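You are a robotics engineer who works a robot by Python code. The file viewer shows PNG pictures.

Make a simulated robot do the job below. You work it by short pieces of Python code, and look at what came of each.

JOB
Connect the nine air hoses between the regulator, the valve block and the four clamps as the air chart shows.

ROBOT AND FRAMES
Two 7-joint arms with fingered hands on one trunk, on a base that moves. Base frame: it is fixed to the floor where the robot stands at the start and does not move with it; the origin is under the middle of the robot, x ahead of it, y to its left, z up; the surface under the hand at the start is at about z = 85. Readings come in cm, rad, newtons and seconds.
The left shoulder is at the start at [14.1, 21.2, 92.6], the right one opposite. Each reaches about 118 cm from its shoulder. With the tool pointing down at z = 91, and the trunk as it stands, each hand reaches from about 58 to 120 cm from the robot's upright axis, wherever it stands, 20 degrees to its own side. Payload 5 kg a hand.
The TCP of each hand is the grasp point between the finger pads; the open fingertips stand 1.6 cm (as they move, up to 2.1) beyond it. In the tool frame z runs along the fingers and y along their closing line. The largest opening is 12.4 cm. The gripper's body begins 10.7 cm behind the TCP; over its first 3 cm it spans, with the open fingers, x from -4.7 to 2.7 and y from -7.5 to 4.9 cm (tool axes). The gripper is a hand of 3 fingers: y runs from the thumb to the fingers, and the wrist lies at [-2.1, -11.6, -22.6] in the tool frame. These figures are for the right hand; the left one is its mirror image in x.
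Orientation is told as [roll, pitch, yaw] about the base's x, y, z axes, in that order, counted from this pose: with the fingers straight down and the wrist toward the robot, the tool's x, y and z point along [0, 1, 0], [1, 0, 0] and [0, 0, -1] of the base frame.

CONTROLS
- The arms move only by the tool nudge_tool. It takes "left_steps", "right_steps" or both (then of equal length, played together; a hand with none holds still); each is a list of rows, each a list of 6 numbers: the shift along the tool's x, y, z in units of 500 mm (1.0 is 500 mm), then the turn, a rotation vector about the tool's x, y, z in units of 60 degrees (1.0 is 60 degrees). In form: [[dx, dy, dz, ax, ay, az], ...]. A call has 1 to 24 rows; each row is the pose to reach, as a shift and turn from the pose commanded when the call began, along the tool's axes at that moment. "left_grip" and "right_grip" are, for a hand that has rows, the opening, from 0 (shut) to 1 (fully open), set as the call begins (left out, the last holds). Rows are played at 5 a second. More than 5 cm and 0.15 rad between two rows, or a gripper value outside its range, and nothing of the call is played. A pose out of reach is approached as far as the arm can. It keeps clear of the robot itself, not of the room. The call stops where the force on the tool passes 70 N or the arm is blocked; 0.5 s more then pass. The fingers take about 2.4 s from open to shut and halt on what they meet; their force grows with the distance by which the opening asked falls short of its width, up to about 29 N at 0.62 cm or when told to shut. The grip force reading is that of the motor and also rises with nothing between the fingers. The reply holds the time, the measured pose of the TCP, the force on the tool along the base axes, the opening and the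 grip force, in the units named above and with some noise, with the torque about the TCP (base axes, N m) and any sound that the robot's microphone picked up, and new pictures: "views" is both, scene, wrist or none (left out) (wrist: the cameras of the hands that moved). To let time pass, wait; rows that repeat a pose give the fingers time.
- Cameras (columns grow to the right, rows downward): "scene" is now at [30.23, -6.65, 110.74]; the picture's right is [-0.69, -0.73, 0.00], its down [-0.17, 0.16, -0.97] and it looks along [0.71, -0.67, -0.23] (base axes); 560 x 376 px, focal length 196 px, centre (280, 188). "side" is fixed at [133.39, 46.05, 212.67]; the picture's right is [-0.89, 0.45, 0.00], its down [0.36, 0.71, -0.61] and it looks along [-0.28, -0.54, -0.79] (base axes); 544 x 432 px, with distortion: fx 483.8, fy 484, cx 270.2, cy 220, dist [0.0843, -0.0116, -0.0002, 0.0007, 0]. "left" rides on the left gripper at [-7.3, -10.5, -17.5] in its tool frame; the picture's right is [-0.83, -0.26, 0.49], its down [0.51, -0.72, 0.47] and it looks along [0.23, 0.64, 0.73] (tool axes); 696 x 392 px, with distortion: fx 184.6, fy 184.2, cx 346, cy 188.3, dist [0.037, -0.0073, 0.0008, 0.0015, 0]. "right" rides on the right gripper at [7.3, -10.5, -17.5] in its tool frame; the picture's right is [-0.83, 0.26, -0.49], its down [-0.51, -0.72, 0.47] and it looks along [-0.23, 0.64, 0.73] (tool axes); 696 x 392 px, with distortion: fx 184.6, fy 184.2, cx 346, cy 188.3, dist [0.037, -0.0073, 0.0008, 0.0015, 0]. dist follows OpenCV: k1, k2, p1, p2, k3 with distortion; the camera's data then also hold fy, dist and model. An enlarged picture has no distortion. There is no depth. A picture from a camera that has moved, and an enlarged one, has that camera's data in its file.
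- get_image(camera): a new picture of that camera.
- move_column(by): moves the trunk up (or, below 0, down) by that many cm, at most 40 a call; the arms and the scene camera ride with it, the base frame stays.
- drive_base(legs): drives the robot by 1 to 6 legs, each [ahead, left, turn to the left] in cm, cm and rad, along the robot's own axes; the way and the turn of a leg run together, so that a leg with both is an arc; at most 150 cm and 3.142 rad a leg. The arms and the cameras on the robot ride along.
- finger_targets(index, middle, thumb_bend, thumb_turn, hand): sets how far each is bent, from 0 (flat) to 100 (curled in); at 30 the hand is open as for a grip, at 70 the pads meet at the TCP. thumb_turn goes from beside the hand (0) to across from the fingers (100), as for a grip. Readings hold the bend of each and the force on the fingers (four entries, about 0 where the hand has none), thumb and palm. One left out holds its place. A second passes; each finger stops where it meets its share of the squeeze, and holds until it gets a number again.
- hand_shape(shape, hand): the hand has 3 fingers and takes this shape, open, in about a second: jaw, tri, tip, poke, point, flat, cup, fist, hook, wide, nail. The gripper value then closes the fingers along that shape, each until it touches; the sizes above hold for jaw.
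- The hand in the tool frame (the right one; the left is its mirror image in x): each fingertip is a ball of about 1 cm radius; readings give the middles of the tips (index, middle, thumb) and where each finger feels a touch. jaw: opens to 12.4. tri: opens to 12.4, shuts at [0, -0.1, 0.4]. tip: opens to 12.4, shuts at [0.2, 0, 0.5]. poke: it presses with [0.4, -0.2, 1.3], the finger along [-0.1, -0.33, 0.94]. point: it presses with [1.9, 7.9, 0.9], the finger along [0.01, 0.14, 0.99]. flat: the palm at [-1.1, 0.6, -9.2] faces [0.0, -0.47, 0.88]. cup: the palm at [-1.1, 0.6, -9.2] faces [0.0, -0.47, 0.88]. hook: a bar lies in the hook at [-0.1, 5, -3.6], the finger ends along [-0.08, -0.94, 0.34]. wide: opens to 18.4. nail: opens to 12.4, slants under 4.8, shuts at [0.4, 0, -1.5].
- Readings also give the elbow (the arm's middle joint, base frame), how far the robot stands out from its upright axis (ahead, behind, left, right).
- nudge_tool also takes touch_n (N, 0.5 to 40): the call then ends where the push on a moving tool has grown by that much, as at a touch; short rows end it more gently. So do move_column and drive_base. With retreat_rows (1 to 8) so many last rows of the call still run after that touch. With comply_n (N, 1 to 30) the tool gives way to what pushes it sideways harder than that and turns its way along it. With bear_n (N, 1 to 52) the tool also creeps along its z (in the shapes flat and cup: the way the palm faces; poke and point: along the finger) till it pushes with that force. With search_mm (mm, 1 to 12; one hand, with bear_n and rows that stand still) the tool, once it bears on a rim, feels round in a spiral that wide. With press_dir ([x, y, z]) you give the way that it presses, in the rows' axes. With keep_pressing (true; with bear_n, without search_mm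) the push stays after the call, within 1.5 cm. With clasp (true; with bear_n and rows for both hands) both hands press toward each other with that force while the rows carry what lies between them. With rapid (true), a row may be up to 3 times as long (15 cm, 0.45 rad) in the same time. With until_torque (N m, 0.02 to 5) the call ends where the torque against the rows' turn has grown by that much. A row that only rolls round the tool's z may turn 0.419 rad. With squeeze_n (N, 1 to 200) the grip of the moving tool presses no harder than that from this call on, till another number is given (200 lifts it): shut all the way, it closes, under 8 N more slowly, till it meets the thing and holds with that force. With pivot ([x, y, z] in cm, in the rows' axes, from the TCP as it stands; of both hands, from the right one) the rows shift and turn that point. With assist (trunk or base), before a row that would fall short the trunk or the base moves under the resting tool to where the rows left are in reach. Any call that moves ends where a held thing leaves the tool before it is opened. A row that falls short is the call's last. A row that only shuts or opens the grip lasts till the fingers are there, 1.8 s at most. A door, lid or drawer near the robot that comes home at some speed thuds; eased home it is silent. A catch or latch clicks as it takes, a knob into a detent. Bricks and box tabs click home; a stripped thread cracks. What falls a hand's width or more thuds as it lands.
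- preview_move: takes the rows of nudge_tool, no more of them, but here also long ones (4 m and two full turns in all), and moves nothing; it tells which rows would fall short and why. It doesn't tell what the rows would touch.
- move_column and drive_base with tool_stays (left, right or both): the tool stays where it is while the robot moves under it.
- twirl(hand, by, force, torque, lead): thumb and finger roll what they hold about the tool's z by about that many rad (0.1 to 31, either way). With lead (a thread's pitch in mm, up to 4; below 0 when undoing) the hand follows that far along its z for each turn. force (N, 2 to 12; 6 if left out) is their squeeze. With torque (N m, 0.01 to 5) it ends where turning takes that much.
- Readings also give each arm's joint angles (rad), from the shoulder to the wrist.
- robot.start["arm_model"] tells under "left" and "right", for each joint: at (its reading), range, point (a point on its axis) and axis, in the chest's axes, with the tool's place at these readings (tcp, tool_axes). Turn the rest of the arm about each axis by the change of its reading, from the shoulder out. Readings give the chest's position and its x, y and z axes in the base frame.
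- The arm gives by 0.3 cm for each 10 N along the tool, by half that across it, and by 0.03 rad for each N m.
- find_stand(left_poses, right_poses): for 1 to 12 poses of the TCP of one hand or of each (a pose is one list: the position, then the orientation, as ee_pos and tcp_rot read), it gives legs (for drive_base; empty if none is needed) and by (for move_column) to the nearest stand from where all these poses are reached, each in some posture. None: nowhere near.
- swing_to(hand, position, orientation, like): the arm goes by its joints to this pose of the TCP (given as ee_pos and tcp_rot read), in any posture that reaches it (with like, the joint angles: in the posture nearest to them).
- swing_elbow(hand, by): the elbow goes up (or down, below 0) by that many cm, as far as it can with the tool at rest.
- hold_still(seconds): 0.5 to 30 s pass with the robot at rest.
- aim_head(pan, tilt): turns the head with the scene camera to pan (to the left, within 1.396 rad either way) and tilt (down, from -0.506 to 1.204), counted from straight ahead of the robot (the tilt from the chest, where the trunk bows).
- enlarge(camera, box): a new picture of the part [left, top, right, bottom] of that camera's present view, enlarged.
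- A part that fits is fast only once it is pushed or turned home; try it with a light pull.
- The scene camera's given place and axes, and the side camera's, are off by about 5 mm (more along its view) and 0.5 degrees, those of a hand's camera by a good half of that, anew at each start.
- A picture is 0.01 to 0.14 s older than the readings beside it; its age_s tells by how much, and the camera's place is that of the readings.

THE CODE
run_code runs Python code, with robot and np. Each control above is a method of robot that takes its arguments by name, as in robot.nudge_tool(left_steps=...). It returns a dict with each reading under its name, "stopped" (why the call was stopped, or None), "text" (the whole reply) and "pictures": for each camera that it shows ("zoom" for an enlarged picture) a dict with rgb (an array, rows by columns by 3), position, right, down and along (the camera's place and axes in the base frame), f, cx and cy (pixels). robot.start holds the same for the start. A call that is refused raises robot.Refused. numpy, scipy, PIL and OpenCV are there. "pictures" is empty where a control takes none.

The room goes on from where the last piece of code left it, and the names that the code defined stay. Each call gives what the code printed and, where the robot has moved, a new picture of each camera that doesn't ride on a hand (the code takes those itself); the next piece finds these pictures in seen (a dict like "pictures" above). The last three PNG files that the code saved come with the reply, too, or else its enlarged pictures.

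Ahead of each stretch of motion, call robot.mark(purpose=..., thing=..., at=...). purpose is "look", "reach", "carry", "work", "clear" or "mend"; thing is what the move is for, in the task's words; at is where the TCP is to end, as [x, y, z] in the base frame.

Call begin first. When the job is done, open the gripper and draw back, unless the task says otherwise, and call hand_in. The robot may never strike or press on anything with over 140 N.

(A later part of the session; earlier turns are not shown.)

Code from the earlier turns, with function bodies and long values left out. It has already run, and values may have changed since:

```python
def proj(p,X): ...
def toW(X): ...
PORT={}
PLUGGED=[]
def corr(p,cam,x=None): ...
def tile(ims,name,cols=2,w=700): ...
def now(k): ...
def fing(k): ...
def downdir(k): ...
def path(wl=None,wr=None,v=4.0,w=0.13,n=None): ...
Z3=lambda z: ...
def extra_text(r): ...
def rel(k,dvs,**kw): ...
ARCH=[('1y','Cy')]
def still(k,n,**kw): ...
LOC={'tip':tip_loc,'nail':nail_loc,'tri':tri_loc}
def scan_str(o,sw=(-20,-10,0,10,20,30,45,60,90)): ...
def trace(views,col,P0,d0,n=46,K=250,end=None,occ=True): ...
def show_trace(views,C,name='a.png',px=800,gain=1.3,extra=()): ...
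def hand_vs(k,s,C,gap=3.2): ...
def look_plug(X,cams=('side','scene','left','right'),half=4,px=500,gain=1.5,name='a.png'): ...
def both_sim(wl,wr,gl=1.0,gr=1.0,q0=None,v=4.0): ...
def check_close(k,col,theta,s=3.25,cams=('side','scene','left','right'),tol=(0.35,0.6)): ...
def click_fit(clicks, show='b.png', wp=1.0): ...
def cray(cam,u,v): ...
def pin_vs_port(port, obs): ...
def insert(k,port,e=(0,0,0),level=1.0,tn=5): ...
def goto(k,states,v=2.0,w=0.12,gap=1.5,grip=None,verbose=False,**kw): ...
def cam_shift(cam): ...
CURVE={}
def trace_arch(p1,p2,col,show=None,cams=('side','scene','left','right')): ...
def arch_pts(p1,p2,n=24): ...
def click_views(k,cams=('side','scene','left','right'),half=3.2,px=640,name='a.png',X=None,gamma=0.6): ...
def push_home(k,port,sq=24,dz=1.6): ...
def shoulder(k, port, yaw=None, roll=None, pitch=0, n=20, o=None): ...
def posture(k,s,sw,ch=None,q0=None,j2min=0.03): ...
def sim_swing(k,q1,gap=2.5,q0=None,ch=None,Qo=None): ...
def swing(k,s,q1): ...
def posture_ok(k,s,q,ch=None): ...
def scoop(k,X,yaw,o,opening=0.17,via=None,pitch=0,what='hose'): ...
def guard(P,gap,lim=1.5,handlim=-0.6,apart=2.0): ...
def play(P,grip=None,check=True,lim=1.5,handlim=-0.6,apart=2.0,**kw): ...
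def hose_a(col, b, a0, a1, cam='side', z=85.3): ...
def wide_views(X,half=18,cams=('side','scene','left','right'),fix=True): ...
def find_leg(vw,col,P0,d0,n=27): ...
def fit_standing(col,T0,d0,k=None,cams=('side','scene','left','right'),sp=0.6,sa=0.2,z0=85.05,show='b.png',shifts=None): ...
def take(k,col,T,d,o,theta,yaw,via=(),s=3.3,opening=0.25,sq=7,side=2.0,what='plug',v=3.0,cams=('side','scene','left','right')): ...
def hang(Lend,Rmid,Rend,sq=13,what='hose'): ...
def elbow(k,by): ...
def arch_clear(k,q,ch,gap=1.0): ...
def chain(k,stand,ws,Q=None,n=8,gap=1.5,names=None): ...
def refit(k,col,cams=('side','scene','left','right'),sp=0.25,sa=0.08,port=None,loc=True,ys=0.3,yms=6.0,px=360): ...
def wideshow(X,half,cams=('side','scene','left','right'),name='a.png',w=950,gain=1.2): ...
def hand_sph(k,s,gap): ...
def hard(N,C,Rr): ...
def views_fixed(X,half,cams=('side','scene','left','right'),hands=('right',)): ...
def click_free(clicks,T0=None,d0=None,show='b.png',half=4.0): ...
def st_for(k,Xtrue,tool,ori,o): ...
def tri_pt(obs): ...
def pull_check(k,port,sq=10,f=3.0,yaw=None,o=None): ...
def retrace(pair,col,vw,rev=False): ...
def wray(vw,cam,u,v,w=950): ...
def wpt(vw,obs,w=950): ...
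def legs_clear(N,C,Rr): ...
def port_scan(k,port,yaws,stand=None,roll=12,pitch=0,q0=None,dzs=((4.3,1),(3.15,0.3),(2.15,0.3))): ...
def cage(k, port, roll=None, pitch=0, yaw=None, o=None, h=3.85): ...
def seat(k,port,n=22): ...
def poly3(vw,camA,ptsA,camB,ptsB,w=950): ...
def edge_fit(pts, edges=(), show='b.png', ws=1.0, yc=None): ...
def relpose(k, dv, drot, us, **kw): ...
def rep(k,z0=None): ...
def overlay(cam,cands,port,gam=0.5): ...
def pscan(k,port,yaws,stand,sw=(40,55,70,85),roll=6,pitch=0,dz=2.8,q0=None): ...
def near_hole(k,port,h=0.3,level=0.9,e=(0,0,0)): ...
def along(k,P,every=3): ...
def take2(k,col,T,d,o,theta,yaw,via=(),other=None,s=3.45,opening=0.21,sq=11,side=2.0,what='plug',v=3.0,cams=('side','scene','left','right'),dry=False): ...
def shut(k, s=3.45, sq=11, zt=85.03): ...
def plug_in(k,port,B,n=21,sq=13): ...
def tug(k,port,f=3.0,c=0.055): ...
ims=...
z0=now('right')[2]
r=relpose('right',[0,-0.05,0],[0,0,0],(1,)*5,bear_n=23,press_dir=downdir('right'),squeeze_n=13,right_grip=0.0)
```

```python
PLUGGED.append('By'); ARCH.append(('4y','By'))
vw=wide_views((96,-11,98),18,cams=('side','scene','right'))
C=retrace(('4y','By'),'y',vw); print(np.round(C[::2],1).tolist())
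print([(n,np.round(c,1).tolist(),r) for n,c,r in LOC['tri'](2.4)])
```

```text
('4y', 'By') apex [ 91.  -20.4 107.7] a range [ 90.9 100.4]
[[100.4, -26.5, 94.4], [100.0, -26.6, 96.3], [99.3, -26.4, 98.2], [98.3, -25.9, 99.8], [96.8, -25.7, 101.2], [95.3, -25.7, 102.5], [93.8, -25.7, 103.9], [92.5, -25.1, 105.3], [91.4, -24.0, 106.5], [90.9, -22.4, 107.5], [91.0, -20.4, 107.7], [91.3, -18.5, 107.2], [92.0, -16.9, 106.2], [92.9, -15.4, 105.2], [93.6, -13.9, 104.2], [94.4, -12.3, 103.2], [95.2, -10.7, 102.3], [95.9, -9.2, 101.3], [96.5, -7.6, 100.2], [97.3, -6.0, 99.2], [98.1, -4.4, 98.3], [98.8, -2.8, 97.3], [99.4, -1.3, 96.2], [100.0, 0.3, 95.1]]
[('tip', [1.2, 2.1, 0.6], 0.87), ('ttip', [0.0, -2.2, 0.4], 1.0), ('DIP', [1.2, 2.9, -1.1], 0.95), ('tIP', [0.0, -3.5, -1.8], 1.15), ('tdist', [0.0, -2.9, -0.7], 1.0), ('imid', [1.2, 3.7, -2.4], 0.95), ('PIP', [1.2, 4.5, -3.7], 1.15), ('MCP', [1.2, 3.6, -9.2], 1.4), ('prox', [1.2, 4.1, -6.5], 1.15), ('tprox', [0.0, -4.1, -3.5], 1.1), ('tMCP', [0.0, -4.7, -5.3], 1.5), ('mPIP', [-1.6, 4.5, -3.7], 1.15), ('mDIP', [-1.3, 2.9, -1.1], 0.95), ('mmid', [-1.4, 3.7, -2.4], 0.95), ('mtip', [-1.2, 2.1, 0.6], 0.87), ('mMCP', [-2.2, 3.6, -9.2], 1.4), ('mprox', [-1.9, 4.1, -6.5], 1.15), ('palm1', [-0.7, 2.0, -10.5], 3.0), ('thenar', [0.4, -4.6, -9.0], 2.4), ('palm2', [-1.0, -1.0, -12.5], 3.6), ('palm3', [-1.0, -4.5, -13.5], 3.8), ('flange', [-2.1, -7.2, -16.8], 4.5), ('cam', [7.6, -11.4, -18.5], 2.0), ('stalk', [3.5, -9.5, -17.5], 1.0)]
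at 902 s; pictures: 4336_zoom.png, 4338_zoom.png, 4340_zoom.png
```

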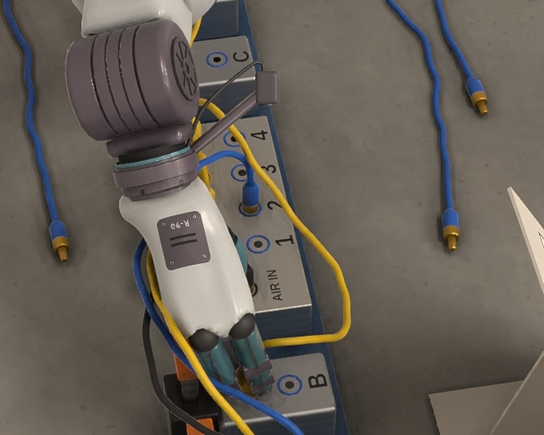

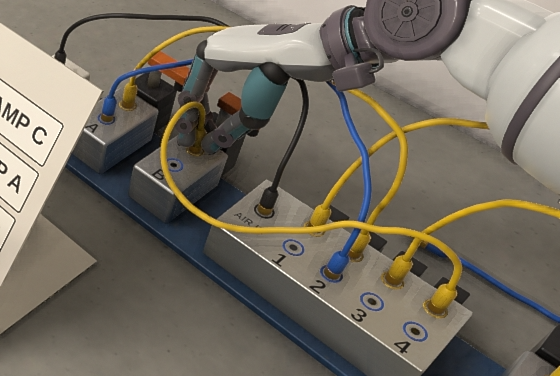

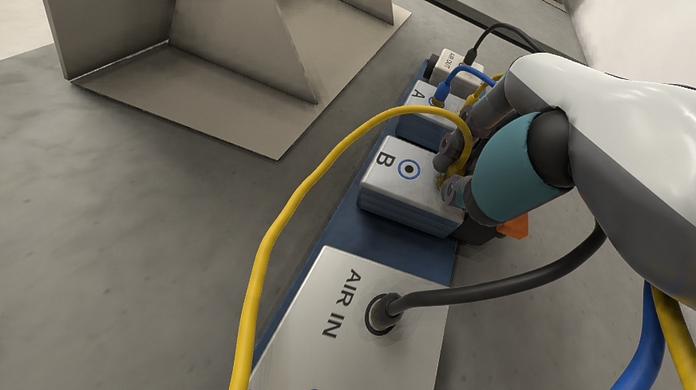

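```python
def curve3(vw,lines,P0,P1,n=24,init=None,L=None):
    # lines: cam -> list of (u,v) in the raw pixels of that view, ordered along the hose from P0 to P1
    from scipy.optimize import least_squares
    V={c:corr(z,c) for c,z in vw if c in lines}
    def rs(A,m):
        A=np.array(A,float); s=np.r_[0,np.cumsum(np.linalg.norm(np.diff(A,axis=0),axis=1))]; t=np.linspace(0,s[-1],m); return np.stack([np.interp(t,s,A[:,i]) for i in range(A.shape[1])],1)
    X0=rs(init if init is not None else [P0,(np.array(P0)+P1)/2+Z3(12),P1],n); LL={c:rs(lines[c],40) for c in V}
    def segd(Q,A):
        a=A[:-1][None]; d=(A[1:]-A[:-1])[None]; t=np.clip(((Q[:,None]-a)*d).sum(2)/((d*d).sum(2)+1e-9),0,1); return np.linalg.norm(Q[:,None]-a-t[...,None]*d,axis=2).min(1)
    def res(x):
        X=np.r_[[P0],x.reshape(-1,3),[P1]]; r=[]
        for c in V:
            sc=V[c]['f']/np.mean((toW(X)-V[c]['position'])@V[c]['along']); r.append(segd(LL[c],proj(V[c],toW(X)))/sc/0.25)
        l=np.linalg.norm(np.diff(X,axis=0),axis=1); r.append((l-(l.mean() if L is None else L/(n-1)))/0.2); r.append((X[2:]-2*X[1:-1]+X[:-2]).ravel()/0.7)
        return np.concatenate(r)
    sol=least_squares(res,X0[1:-1].ravel(),max_nfev=60); X=np.r_[[P0],sol.x.reshape(-1,3),[P1]]
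    print('cost %.1f length %.1f'%(sol.cost,np.linalg.norm(np.diff(X,axis=0),axis=1).sum())); return rs(X,47)
lines={'side':[(200,100),(215,104),(230,120),(250,150),(270,180),(290,212),(315,238),(338,268),(347,300),(346,328),(335,337),(300,340),(268,343)],
'scene':[(448,288),(456,268),(448,252),(425,240),(400,235),(370,226),(340,226),(300,230),(260,230),(225,228),(195,215),(175,190),(165,160),(168,130),(182,110),(196,103),(204,112),(202,135)],
'right':[(238,390),(248,320),(262,250),(290,205),(325,165),(360,130),(395,111),(430,110),(460,120),(470,140),(463,160)]}
C=curve3(vw,lines,PORT['4y']+Z3(3.25),PORT['By']+Z3(3.25),init=[PORT['4y']+Z3(3.25),(99,-24,99),(94,-12,99),(90,-3,98),(95,1,100),(100,1.4,98),PORT['By']+Z3(3.25)])
CURVE[('4y','By')]=C; print(np.round(C[::2],1).tolist())
```

```text
cost 29.8 length 46.7
[[100.4, -26.5, 94.4], [100.4, -26.4, 96.4], [100.0, -25.4, 98.2], [99.1, -24.0, 99.1], [98.3, -22.1, 99.2], [97.4, -20.3, 99.1], [96.7, -18.4, 98.6], [95.8, -16.8, 97.6], [95.0, -15.3, 96.6], [94.2, -13.7, 95.6], [93.2, -12.1, 94.9], [92.2, -10.5, 94.3], [91.3, -8.7, 93.9], [90.8, -6.7, 93.7], [90.9, -4.7, 93.9], [91.3, -2.8, 94.5], [91.9, -1.0, 95.2], [92.9, 0.4, 96.1], [94.4, 1.4, 97.1], [96.1, 2.0, 98.0], [98.0, 2.2, 98.5], [99.9, 1.7, 98.1], [100.7, 1.1, 96.4], [100.6, 1.4, 94.4]]
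at 902 s; pictures: none, as the robot has not moved
```

```python
robot.mark(purpose='clear',thing='yellow plug in clamp B',at=toW([98,1.4,95.4]).tolist())
r=rel('right',[Z3(-0.05)]*3+[np.array([0,0.1,0.8]),np.array([-0.2,0.2,1.9]),np.array([-0.6,0.3,2.3])],right_grip=0.18); fing('right')
vw=wideshow((97,-8,100),20,cams=('side','scene','right'),name='b.png')
```

```text
> stops so far: 1
right S [100.13   1.14  95.6   10.14  -4.93  88.11] gap 2.35 grip 0.1 tips [1.19, 2.12, 0.47] [-0.03, -2.23, 0.36] ff 0.1 0.0 touch None F [-0.4, 0.6, -0.4]
['side', 'scene', 'right']
at 905 s; pictures: scene, side, b.png
```

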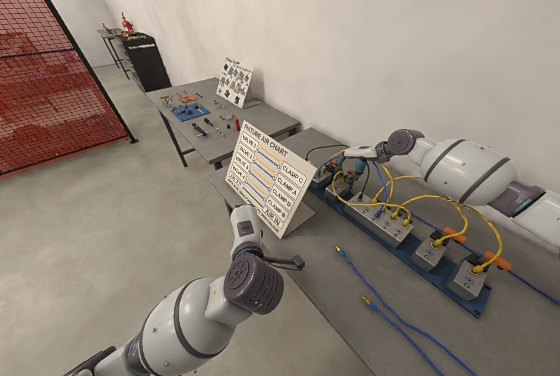

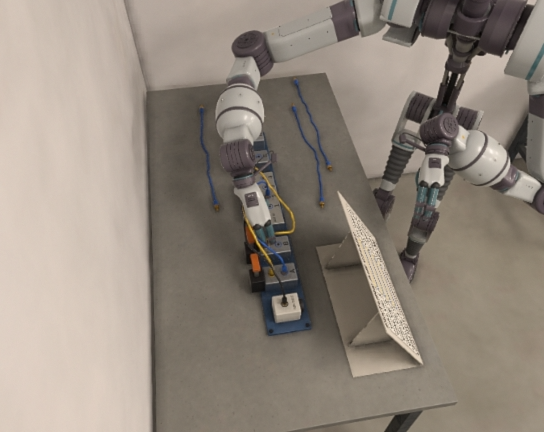

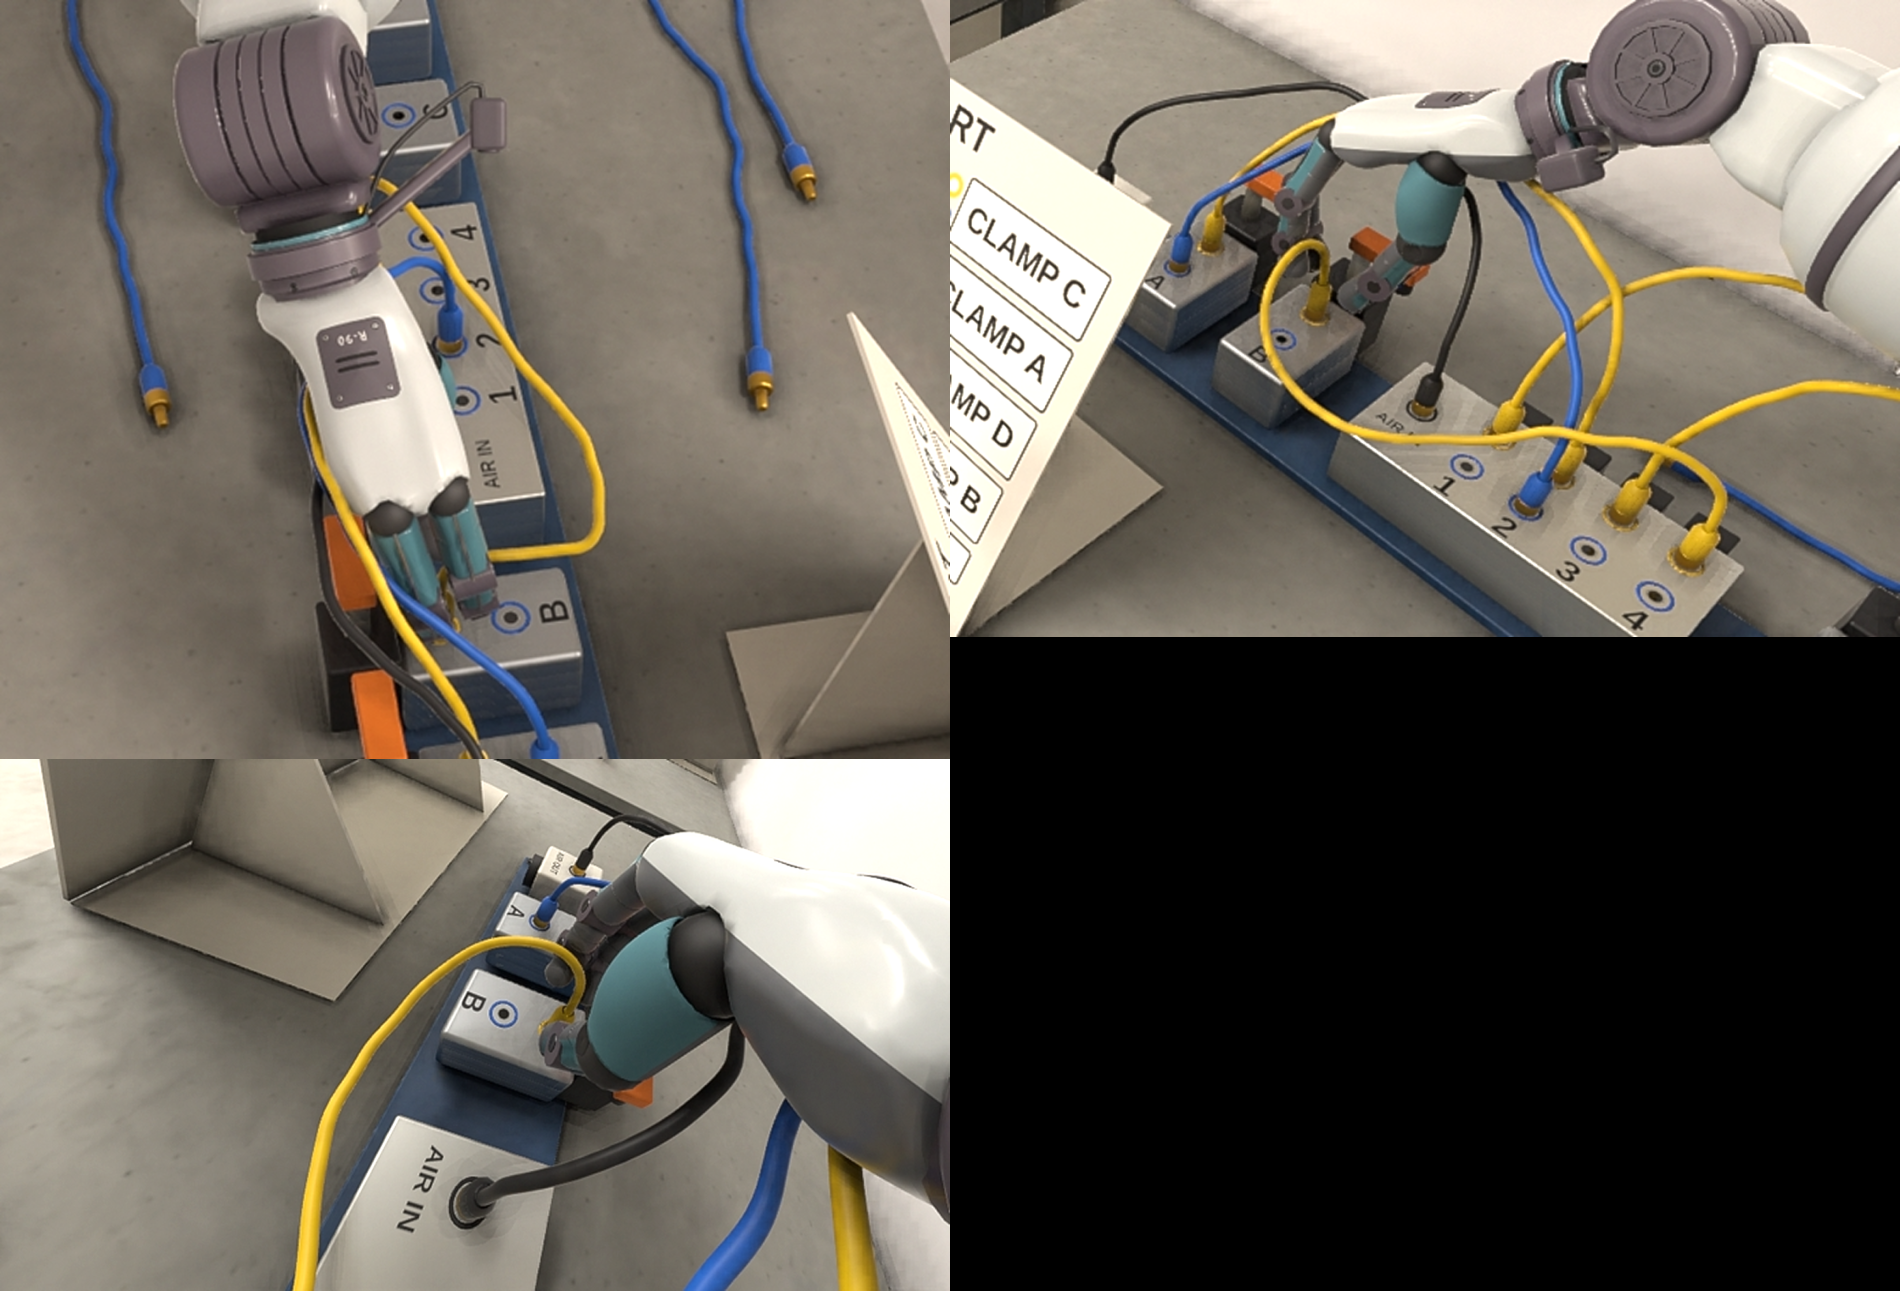

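```python
robot.mark(purpose='work',thing='stand the drooping yellow hose up, clear of the blue ports',at=toW([99,-3,106]).tolist())
r=play(path(wr=[[98.3,1.6,95.3,10,-5,88],[96.5,1.9,94.9,10,-4,88]],v=1.5)); fing('right')
r=still('right',2,right_grip=0.0,squeeze_n=8); fing('right')
vw=wideshow((96,-3,99),12,cams=('side','scene','right'),name='b.png')
```

```text
right S [96.49  2.19 94.93  9.91 -3.9  87.82] gap 2.38 grip 0.0 tips [1.19, 2.12, 0.47] [-0.03, -2.23, 0.36] ff 0.1 0.1 touch None F [-0.2, 0.0, -0.1]
  > stops so far: 1
right S [96.5   2.2  94.93 10.03 -3.9  87.82] gap 0.0 grip 8.0 tips [1.15, 0.69, 0.39] [0.0, -0.69, 0.26] ff 0.0 0.0 touch None F [-0.04, -0.5, 0.24]
['side', 'scene', 'right']
at 908 s; pictures: scene, side, b.png
```

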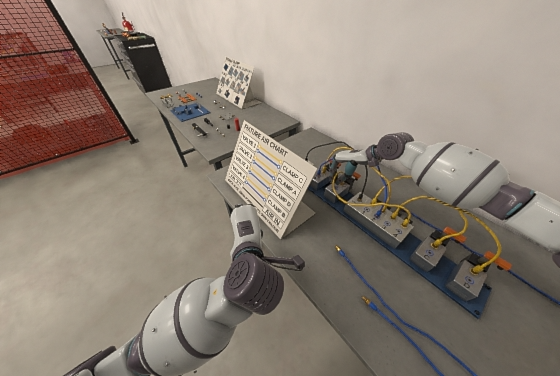

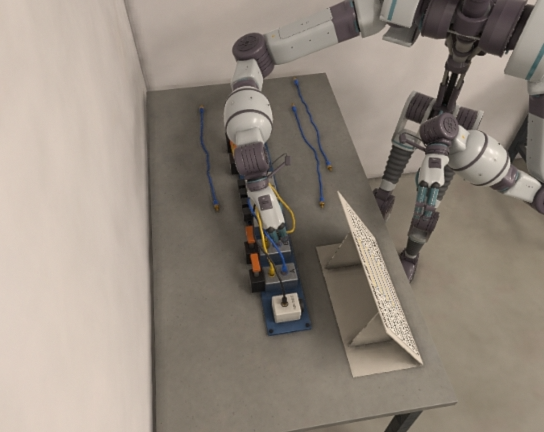

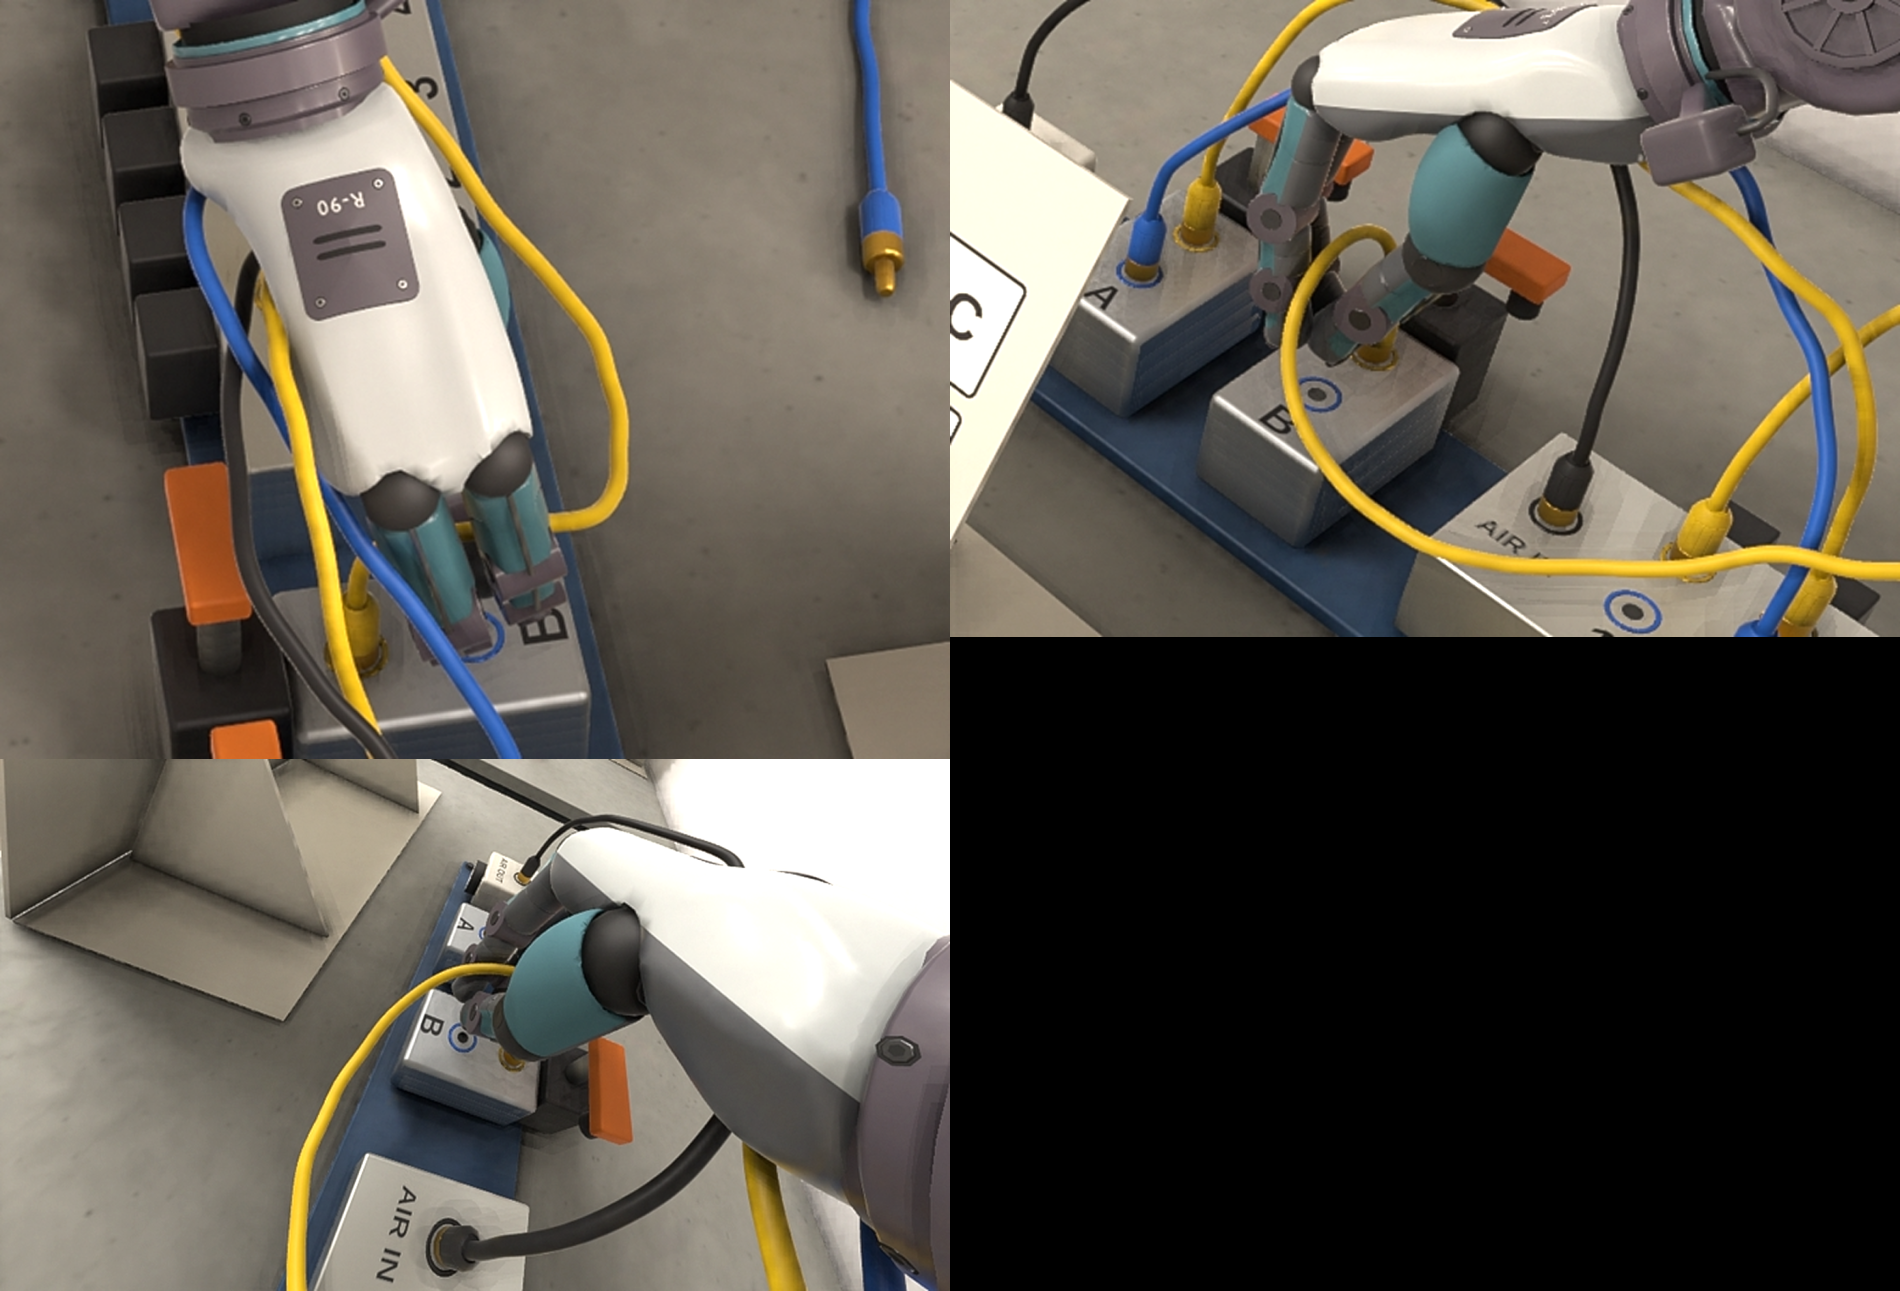

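```python
P,Q=both_sim(None,[[95.8,1.2,99,10,-4,88],[96.0,-1.2,103,9,-4,90],[98,-4,106,8,-4,92]],gr=0.2,v=1.2)
r=play(P,touch_n=4); fing('right'); print(extra_text(r))
vw=wideshow((97,-8,102),20,cams=('side','scene','right'),name='b.png')
```

```text
sim right N 13 | near 1.9 mtip plugBy 0 | chart 14.0 cam 0 | ikerr 0.00 lim 0.75 q [ 1.31  1.1  -1.02  1.76  1.61 -1.   -0.17] elbow [ 95.17 -60.46 123.4 ]
 arms apart 31.9 wr1 ua2 0
  arches right -3.6 palm3 2y-Ay 1
STOPPED stopped in row 9 (right hand): the force on the tool changed by as much as was asked; the commanded pose now lies on the row's line, as far along as the tool got
right S [ 95.99  -0.4  102.38   9.28  -3.84  89.71] gap 0.0 grip 8.1 tips [1.15, 0.69, 0.39] [0.0, -0.69, 0.26] ff 0.0 0.1 touch None F [-0.3, 0.9, -1.8]
stops so far: 1 | stopped in row 9 (right hand): the force on the tool changed by as much as was asked; the commanded pose now lies on the row's line, as far along as the tool got
['side', 'scene', 'right']
at 912 s; pictures: scene, side, b.png
```

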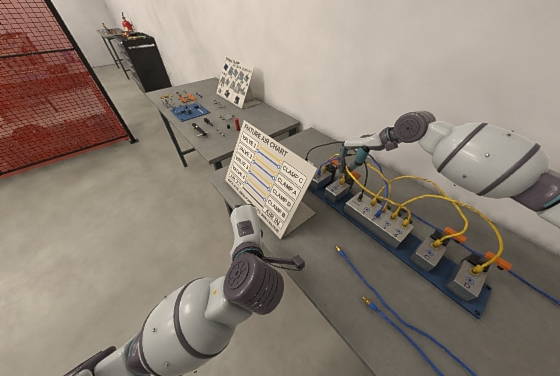

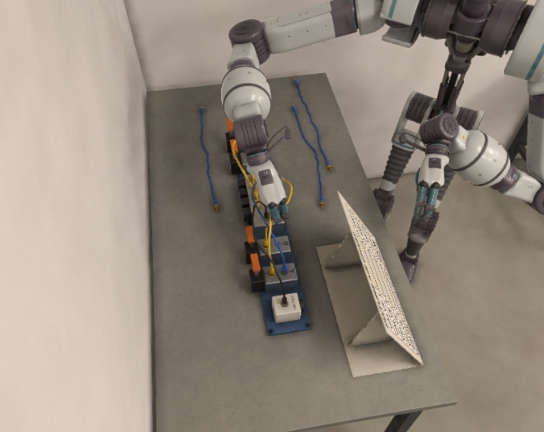

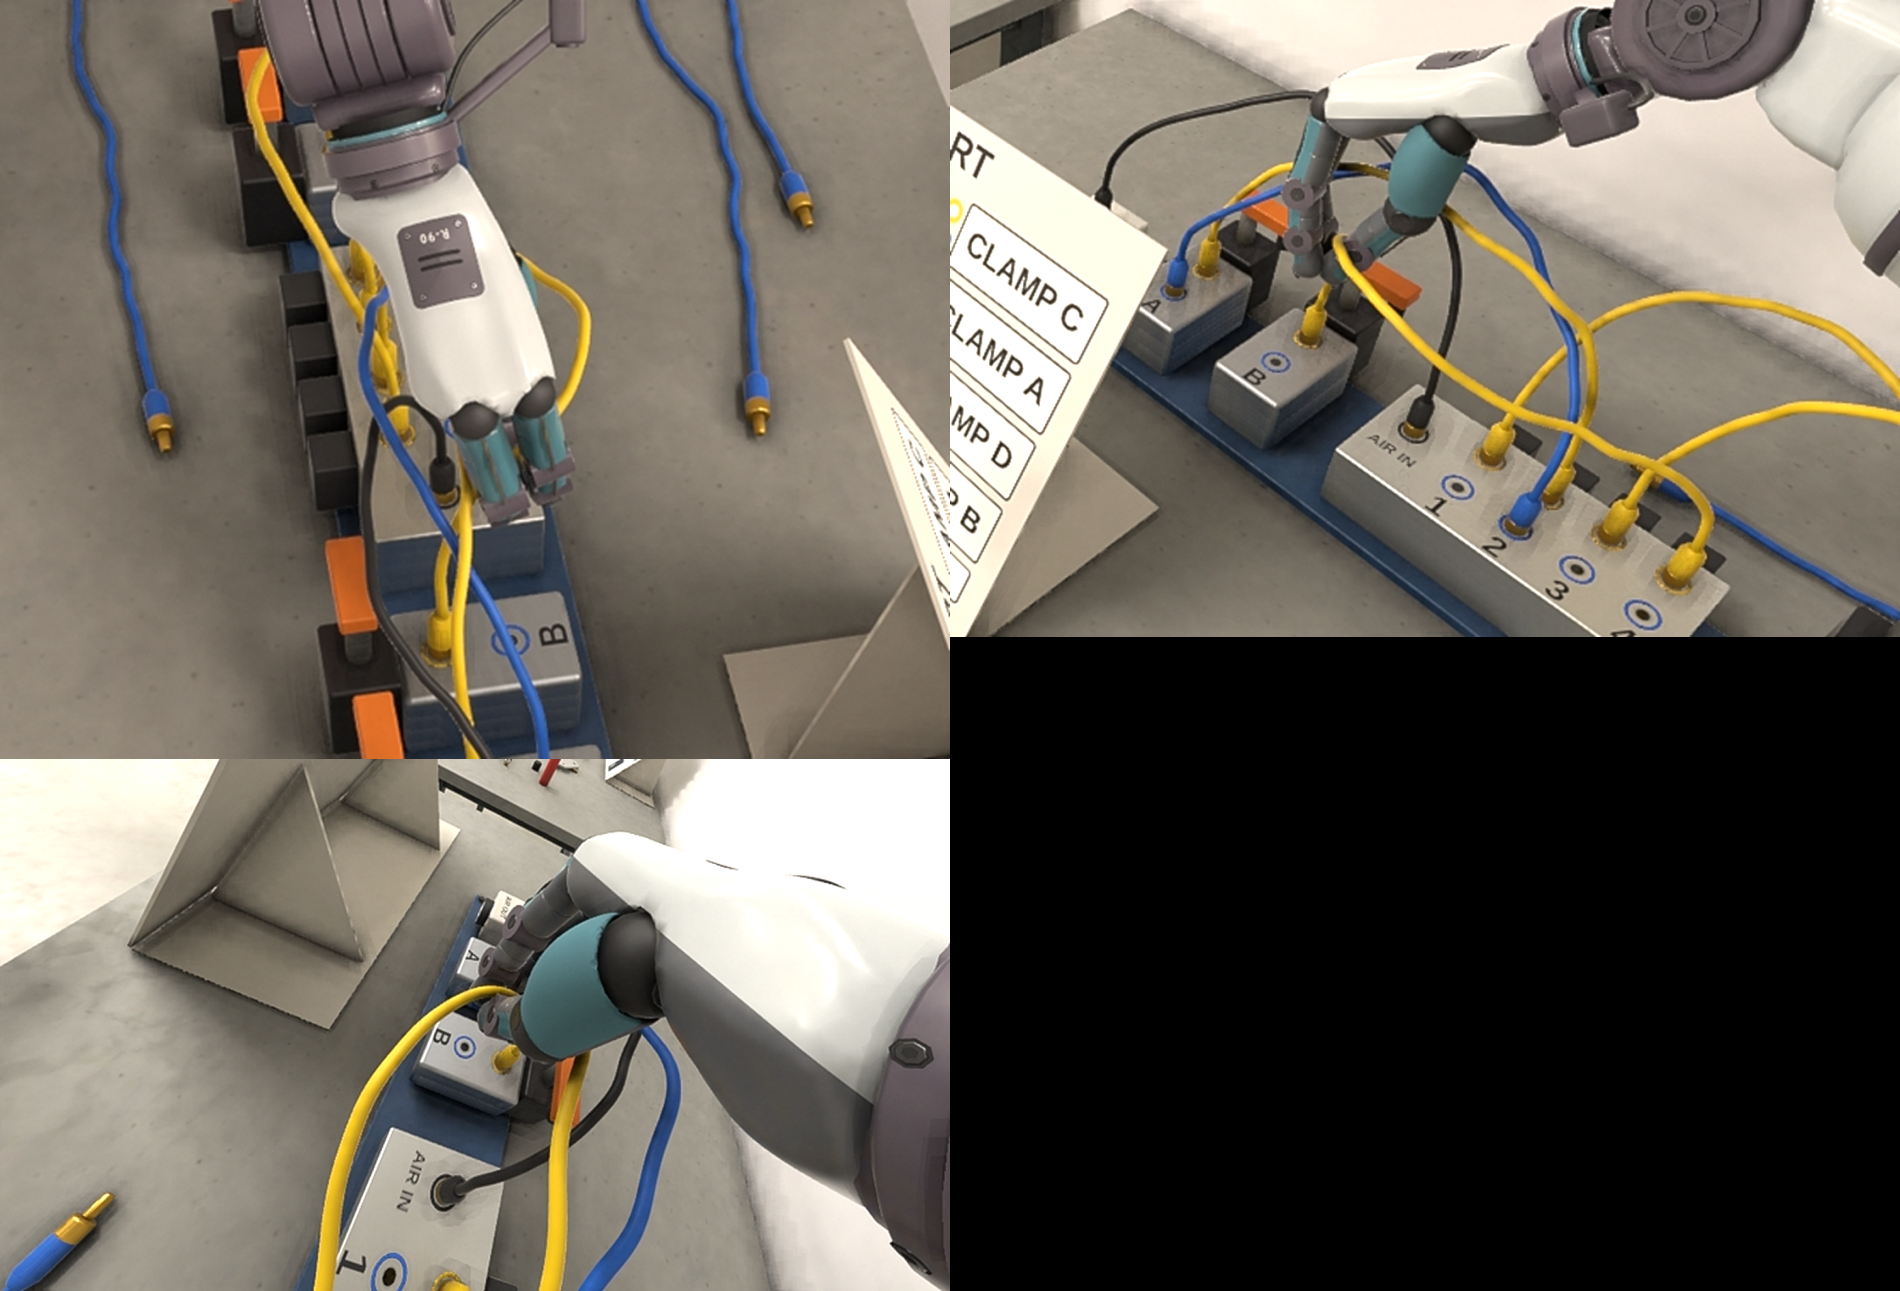

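```python
P,Q=both_sim(None,[[98.3,-0.9,103.6,9,-4,90],[101.5,-2.2,104.4,8,-4,92]],gr=0.2,v=1.2)
r=play(P,touch_n=4); fing('right'); print(extra_text(r))
vw=wideshow((97,-8,102),20,cams=('side','scene','right'),name='b.png')
```

```text
sim right N 7 | near 7.0 mtip armB 5 | chart 14.4 prox 0 | ikerr 0.00 lim 0.78 q [ 1.32  1.05 -1.02  1.63  1.63 -1.01 -0.26] elbow [ 95.42 -57.94 122.43]
 arms apart 33.3 wr1 ua2 0
  arches right -1.1 tMCP 2y-Ay 2
STOPPED stopped in row 5 (right hand): the force on the tool changed by as much as was asked; the commanded pose now lies on the row's line, as far along as the tool got
right S [ 98.65  -1.18 103.81   8.77  -4.13  90.11] gap 0.0 grip 8.0 tips [1.15, 0.69, 0.39] [0.0, -0.69, 0.26] ff 0.0 0.1 touch None F [-1.5, 1.1, -3.4]
stops so far: 1 | stopped in row 5 (right hand): the force on the tool changed by as much as was asked; the commanded pose now lies on the row's line, as far along as the tool got
['side', 'scene', 'right']
at 915 s; pictures: scene, side, b.png
```

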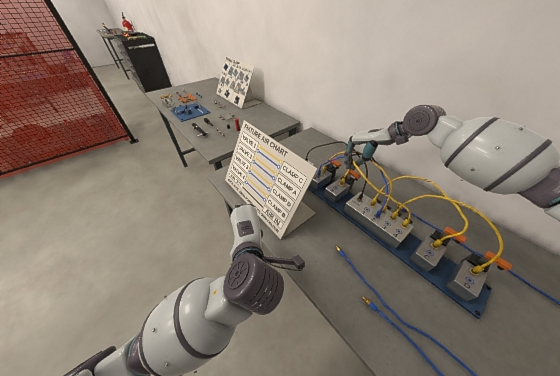

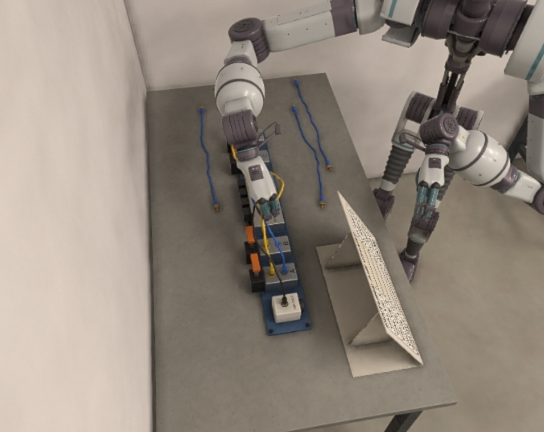

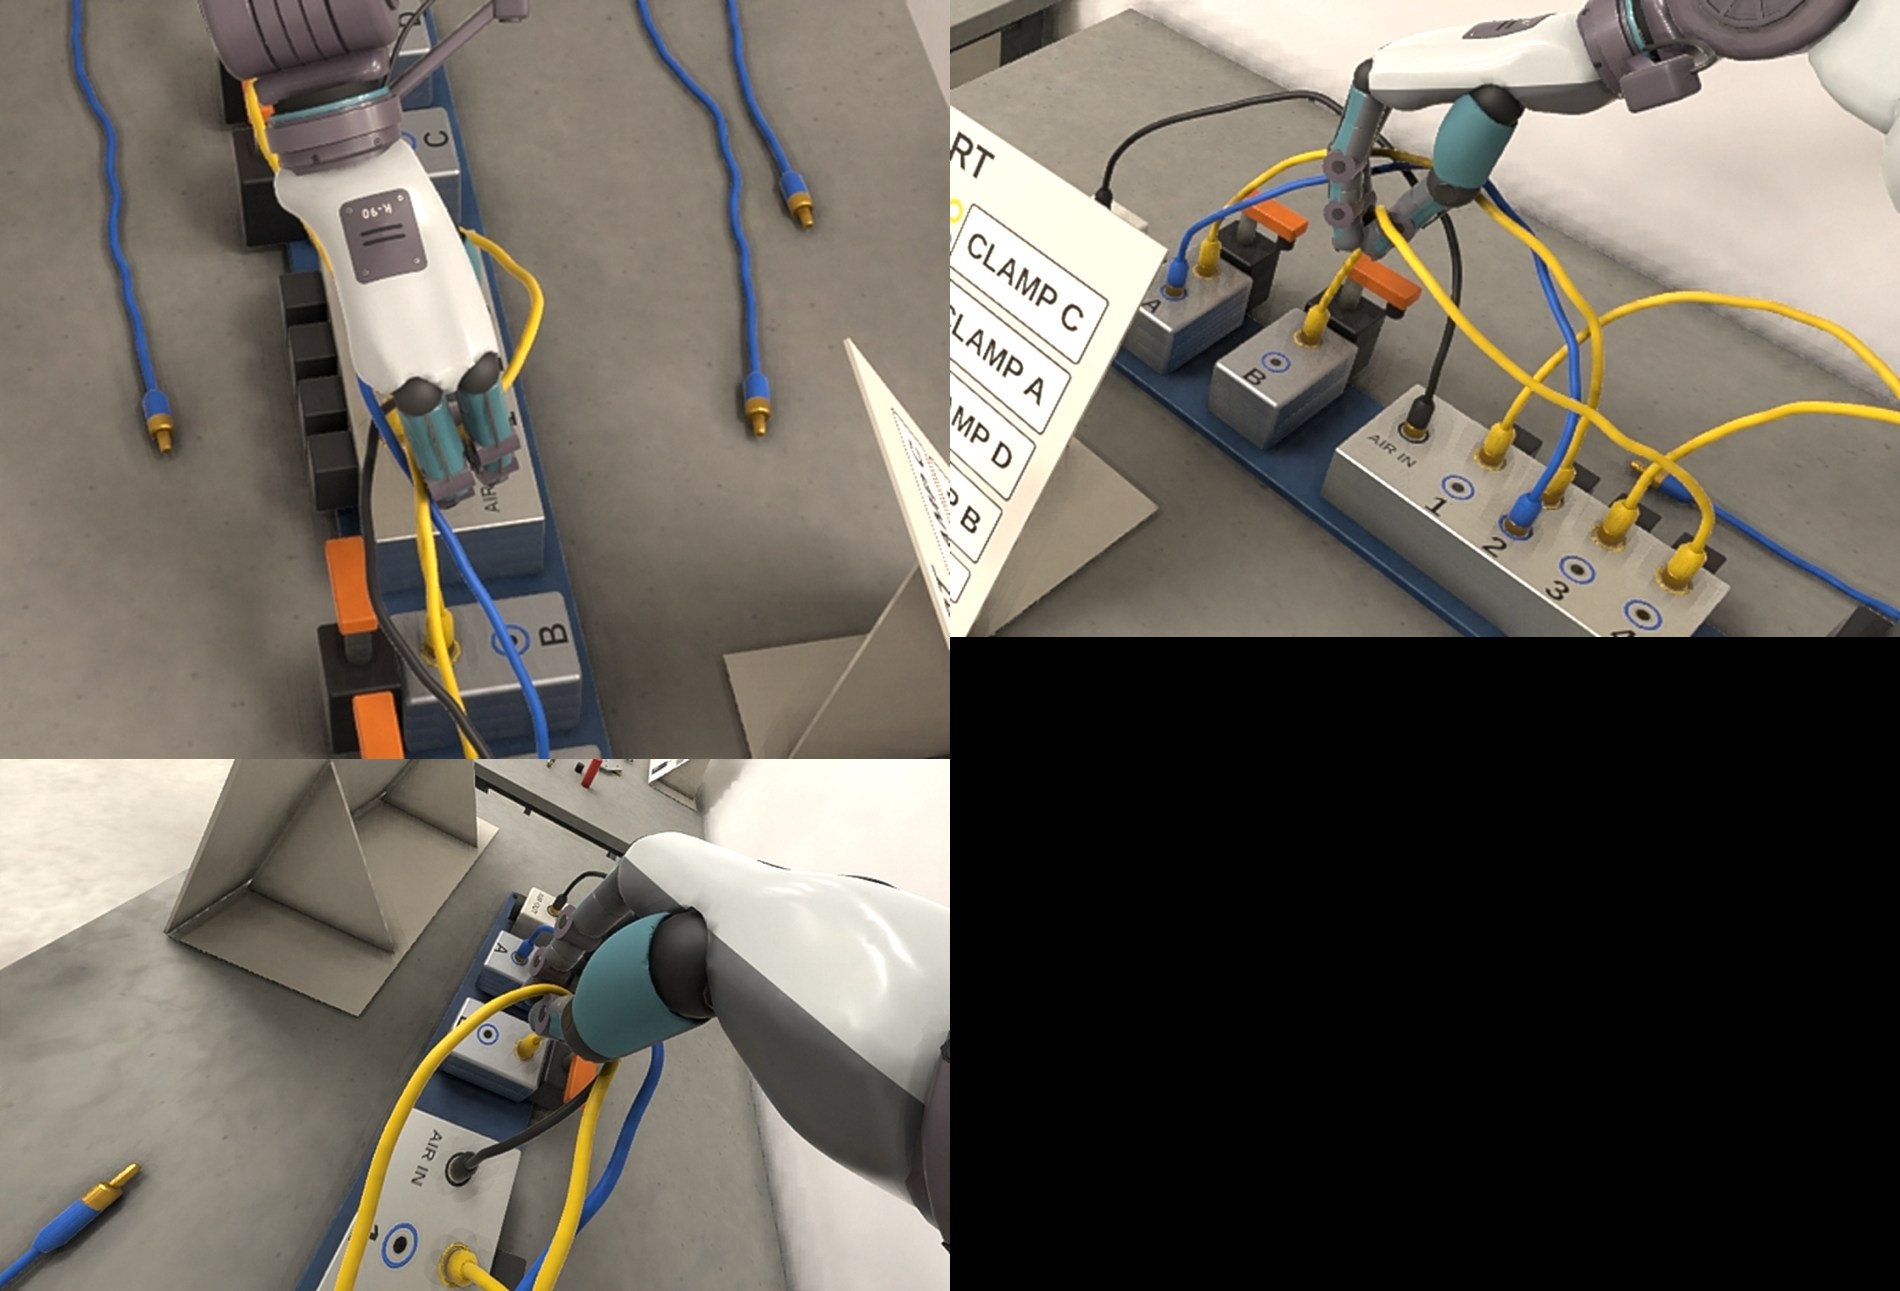

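```python
P,Q=both_sim(None,[[100.6,-1.8,102.7,8,-4,97],[103.0,-2.6,101.6,6,-4,106]],gr=0.2,v=1.2)
r=play(P,touch_n=4); fing('right'); print(extra_text(r))
vw=wideshow((97,-8,102),20,cams=('side','scene','right'),name='b.png')
```

```text
sim right N 6 | near 4.2 mtip armB 5 | chart 16.8 PIP 0 | ikerr 0.00 lim 0.83 q [ 1.3   0.99 -1.    1.49  1.77 -1.11 -0.63] elbow [ 95.31 -55.57 120.84]
 arms apart 32.6 wr1 ua2 4
  arches right -1.0 tMCP 2y-Ay 0
STOPPED stopped in row 4 (right hand): the force on the tool changed by as much as was asked; the commanded pose now lies on the row's line, as far along as the tool got
right S [100.4   -1.77 102.97   7.85  -4.07  97.27] gap 0.0 grip 7.9 tips [1.15, 0.69, 0.39] [0.0, -0.69, 0.26] ff 0.0 0.0 touch None F [-0.3, -0.1, -0.1]
stops so far: 1 | stopped in row 4 (right hand): the force on the tool changed by as much as was asked; the commanded pose now lies on the row's line, as far along as the tool got
['side', 'scene', 'right']
at 916 s; pictures: scene, side, b.png
```

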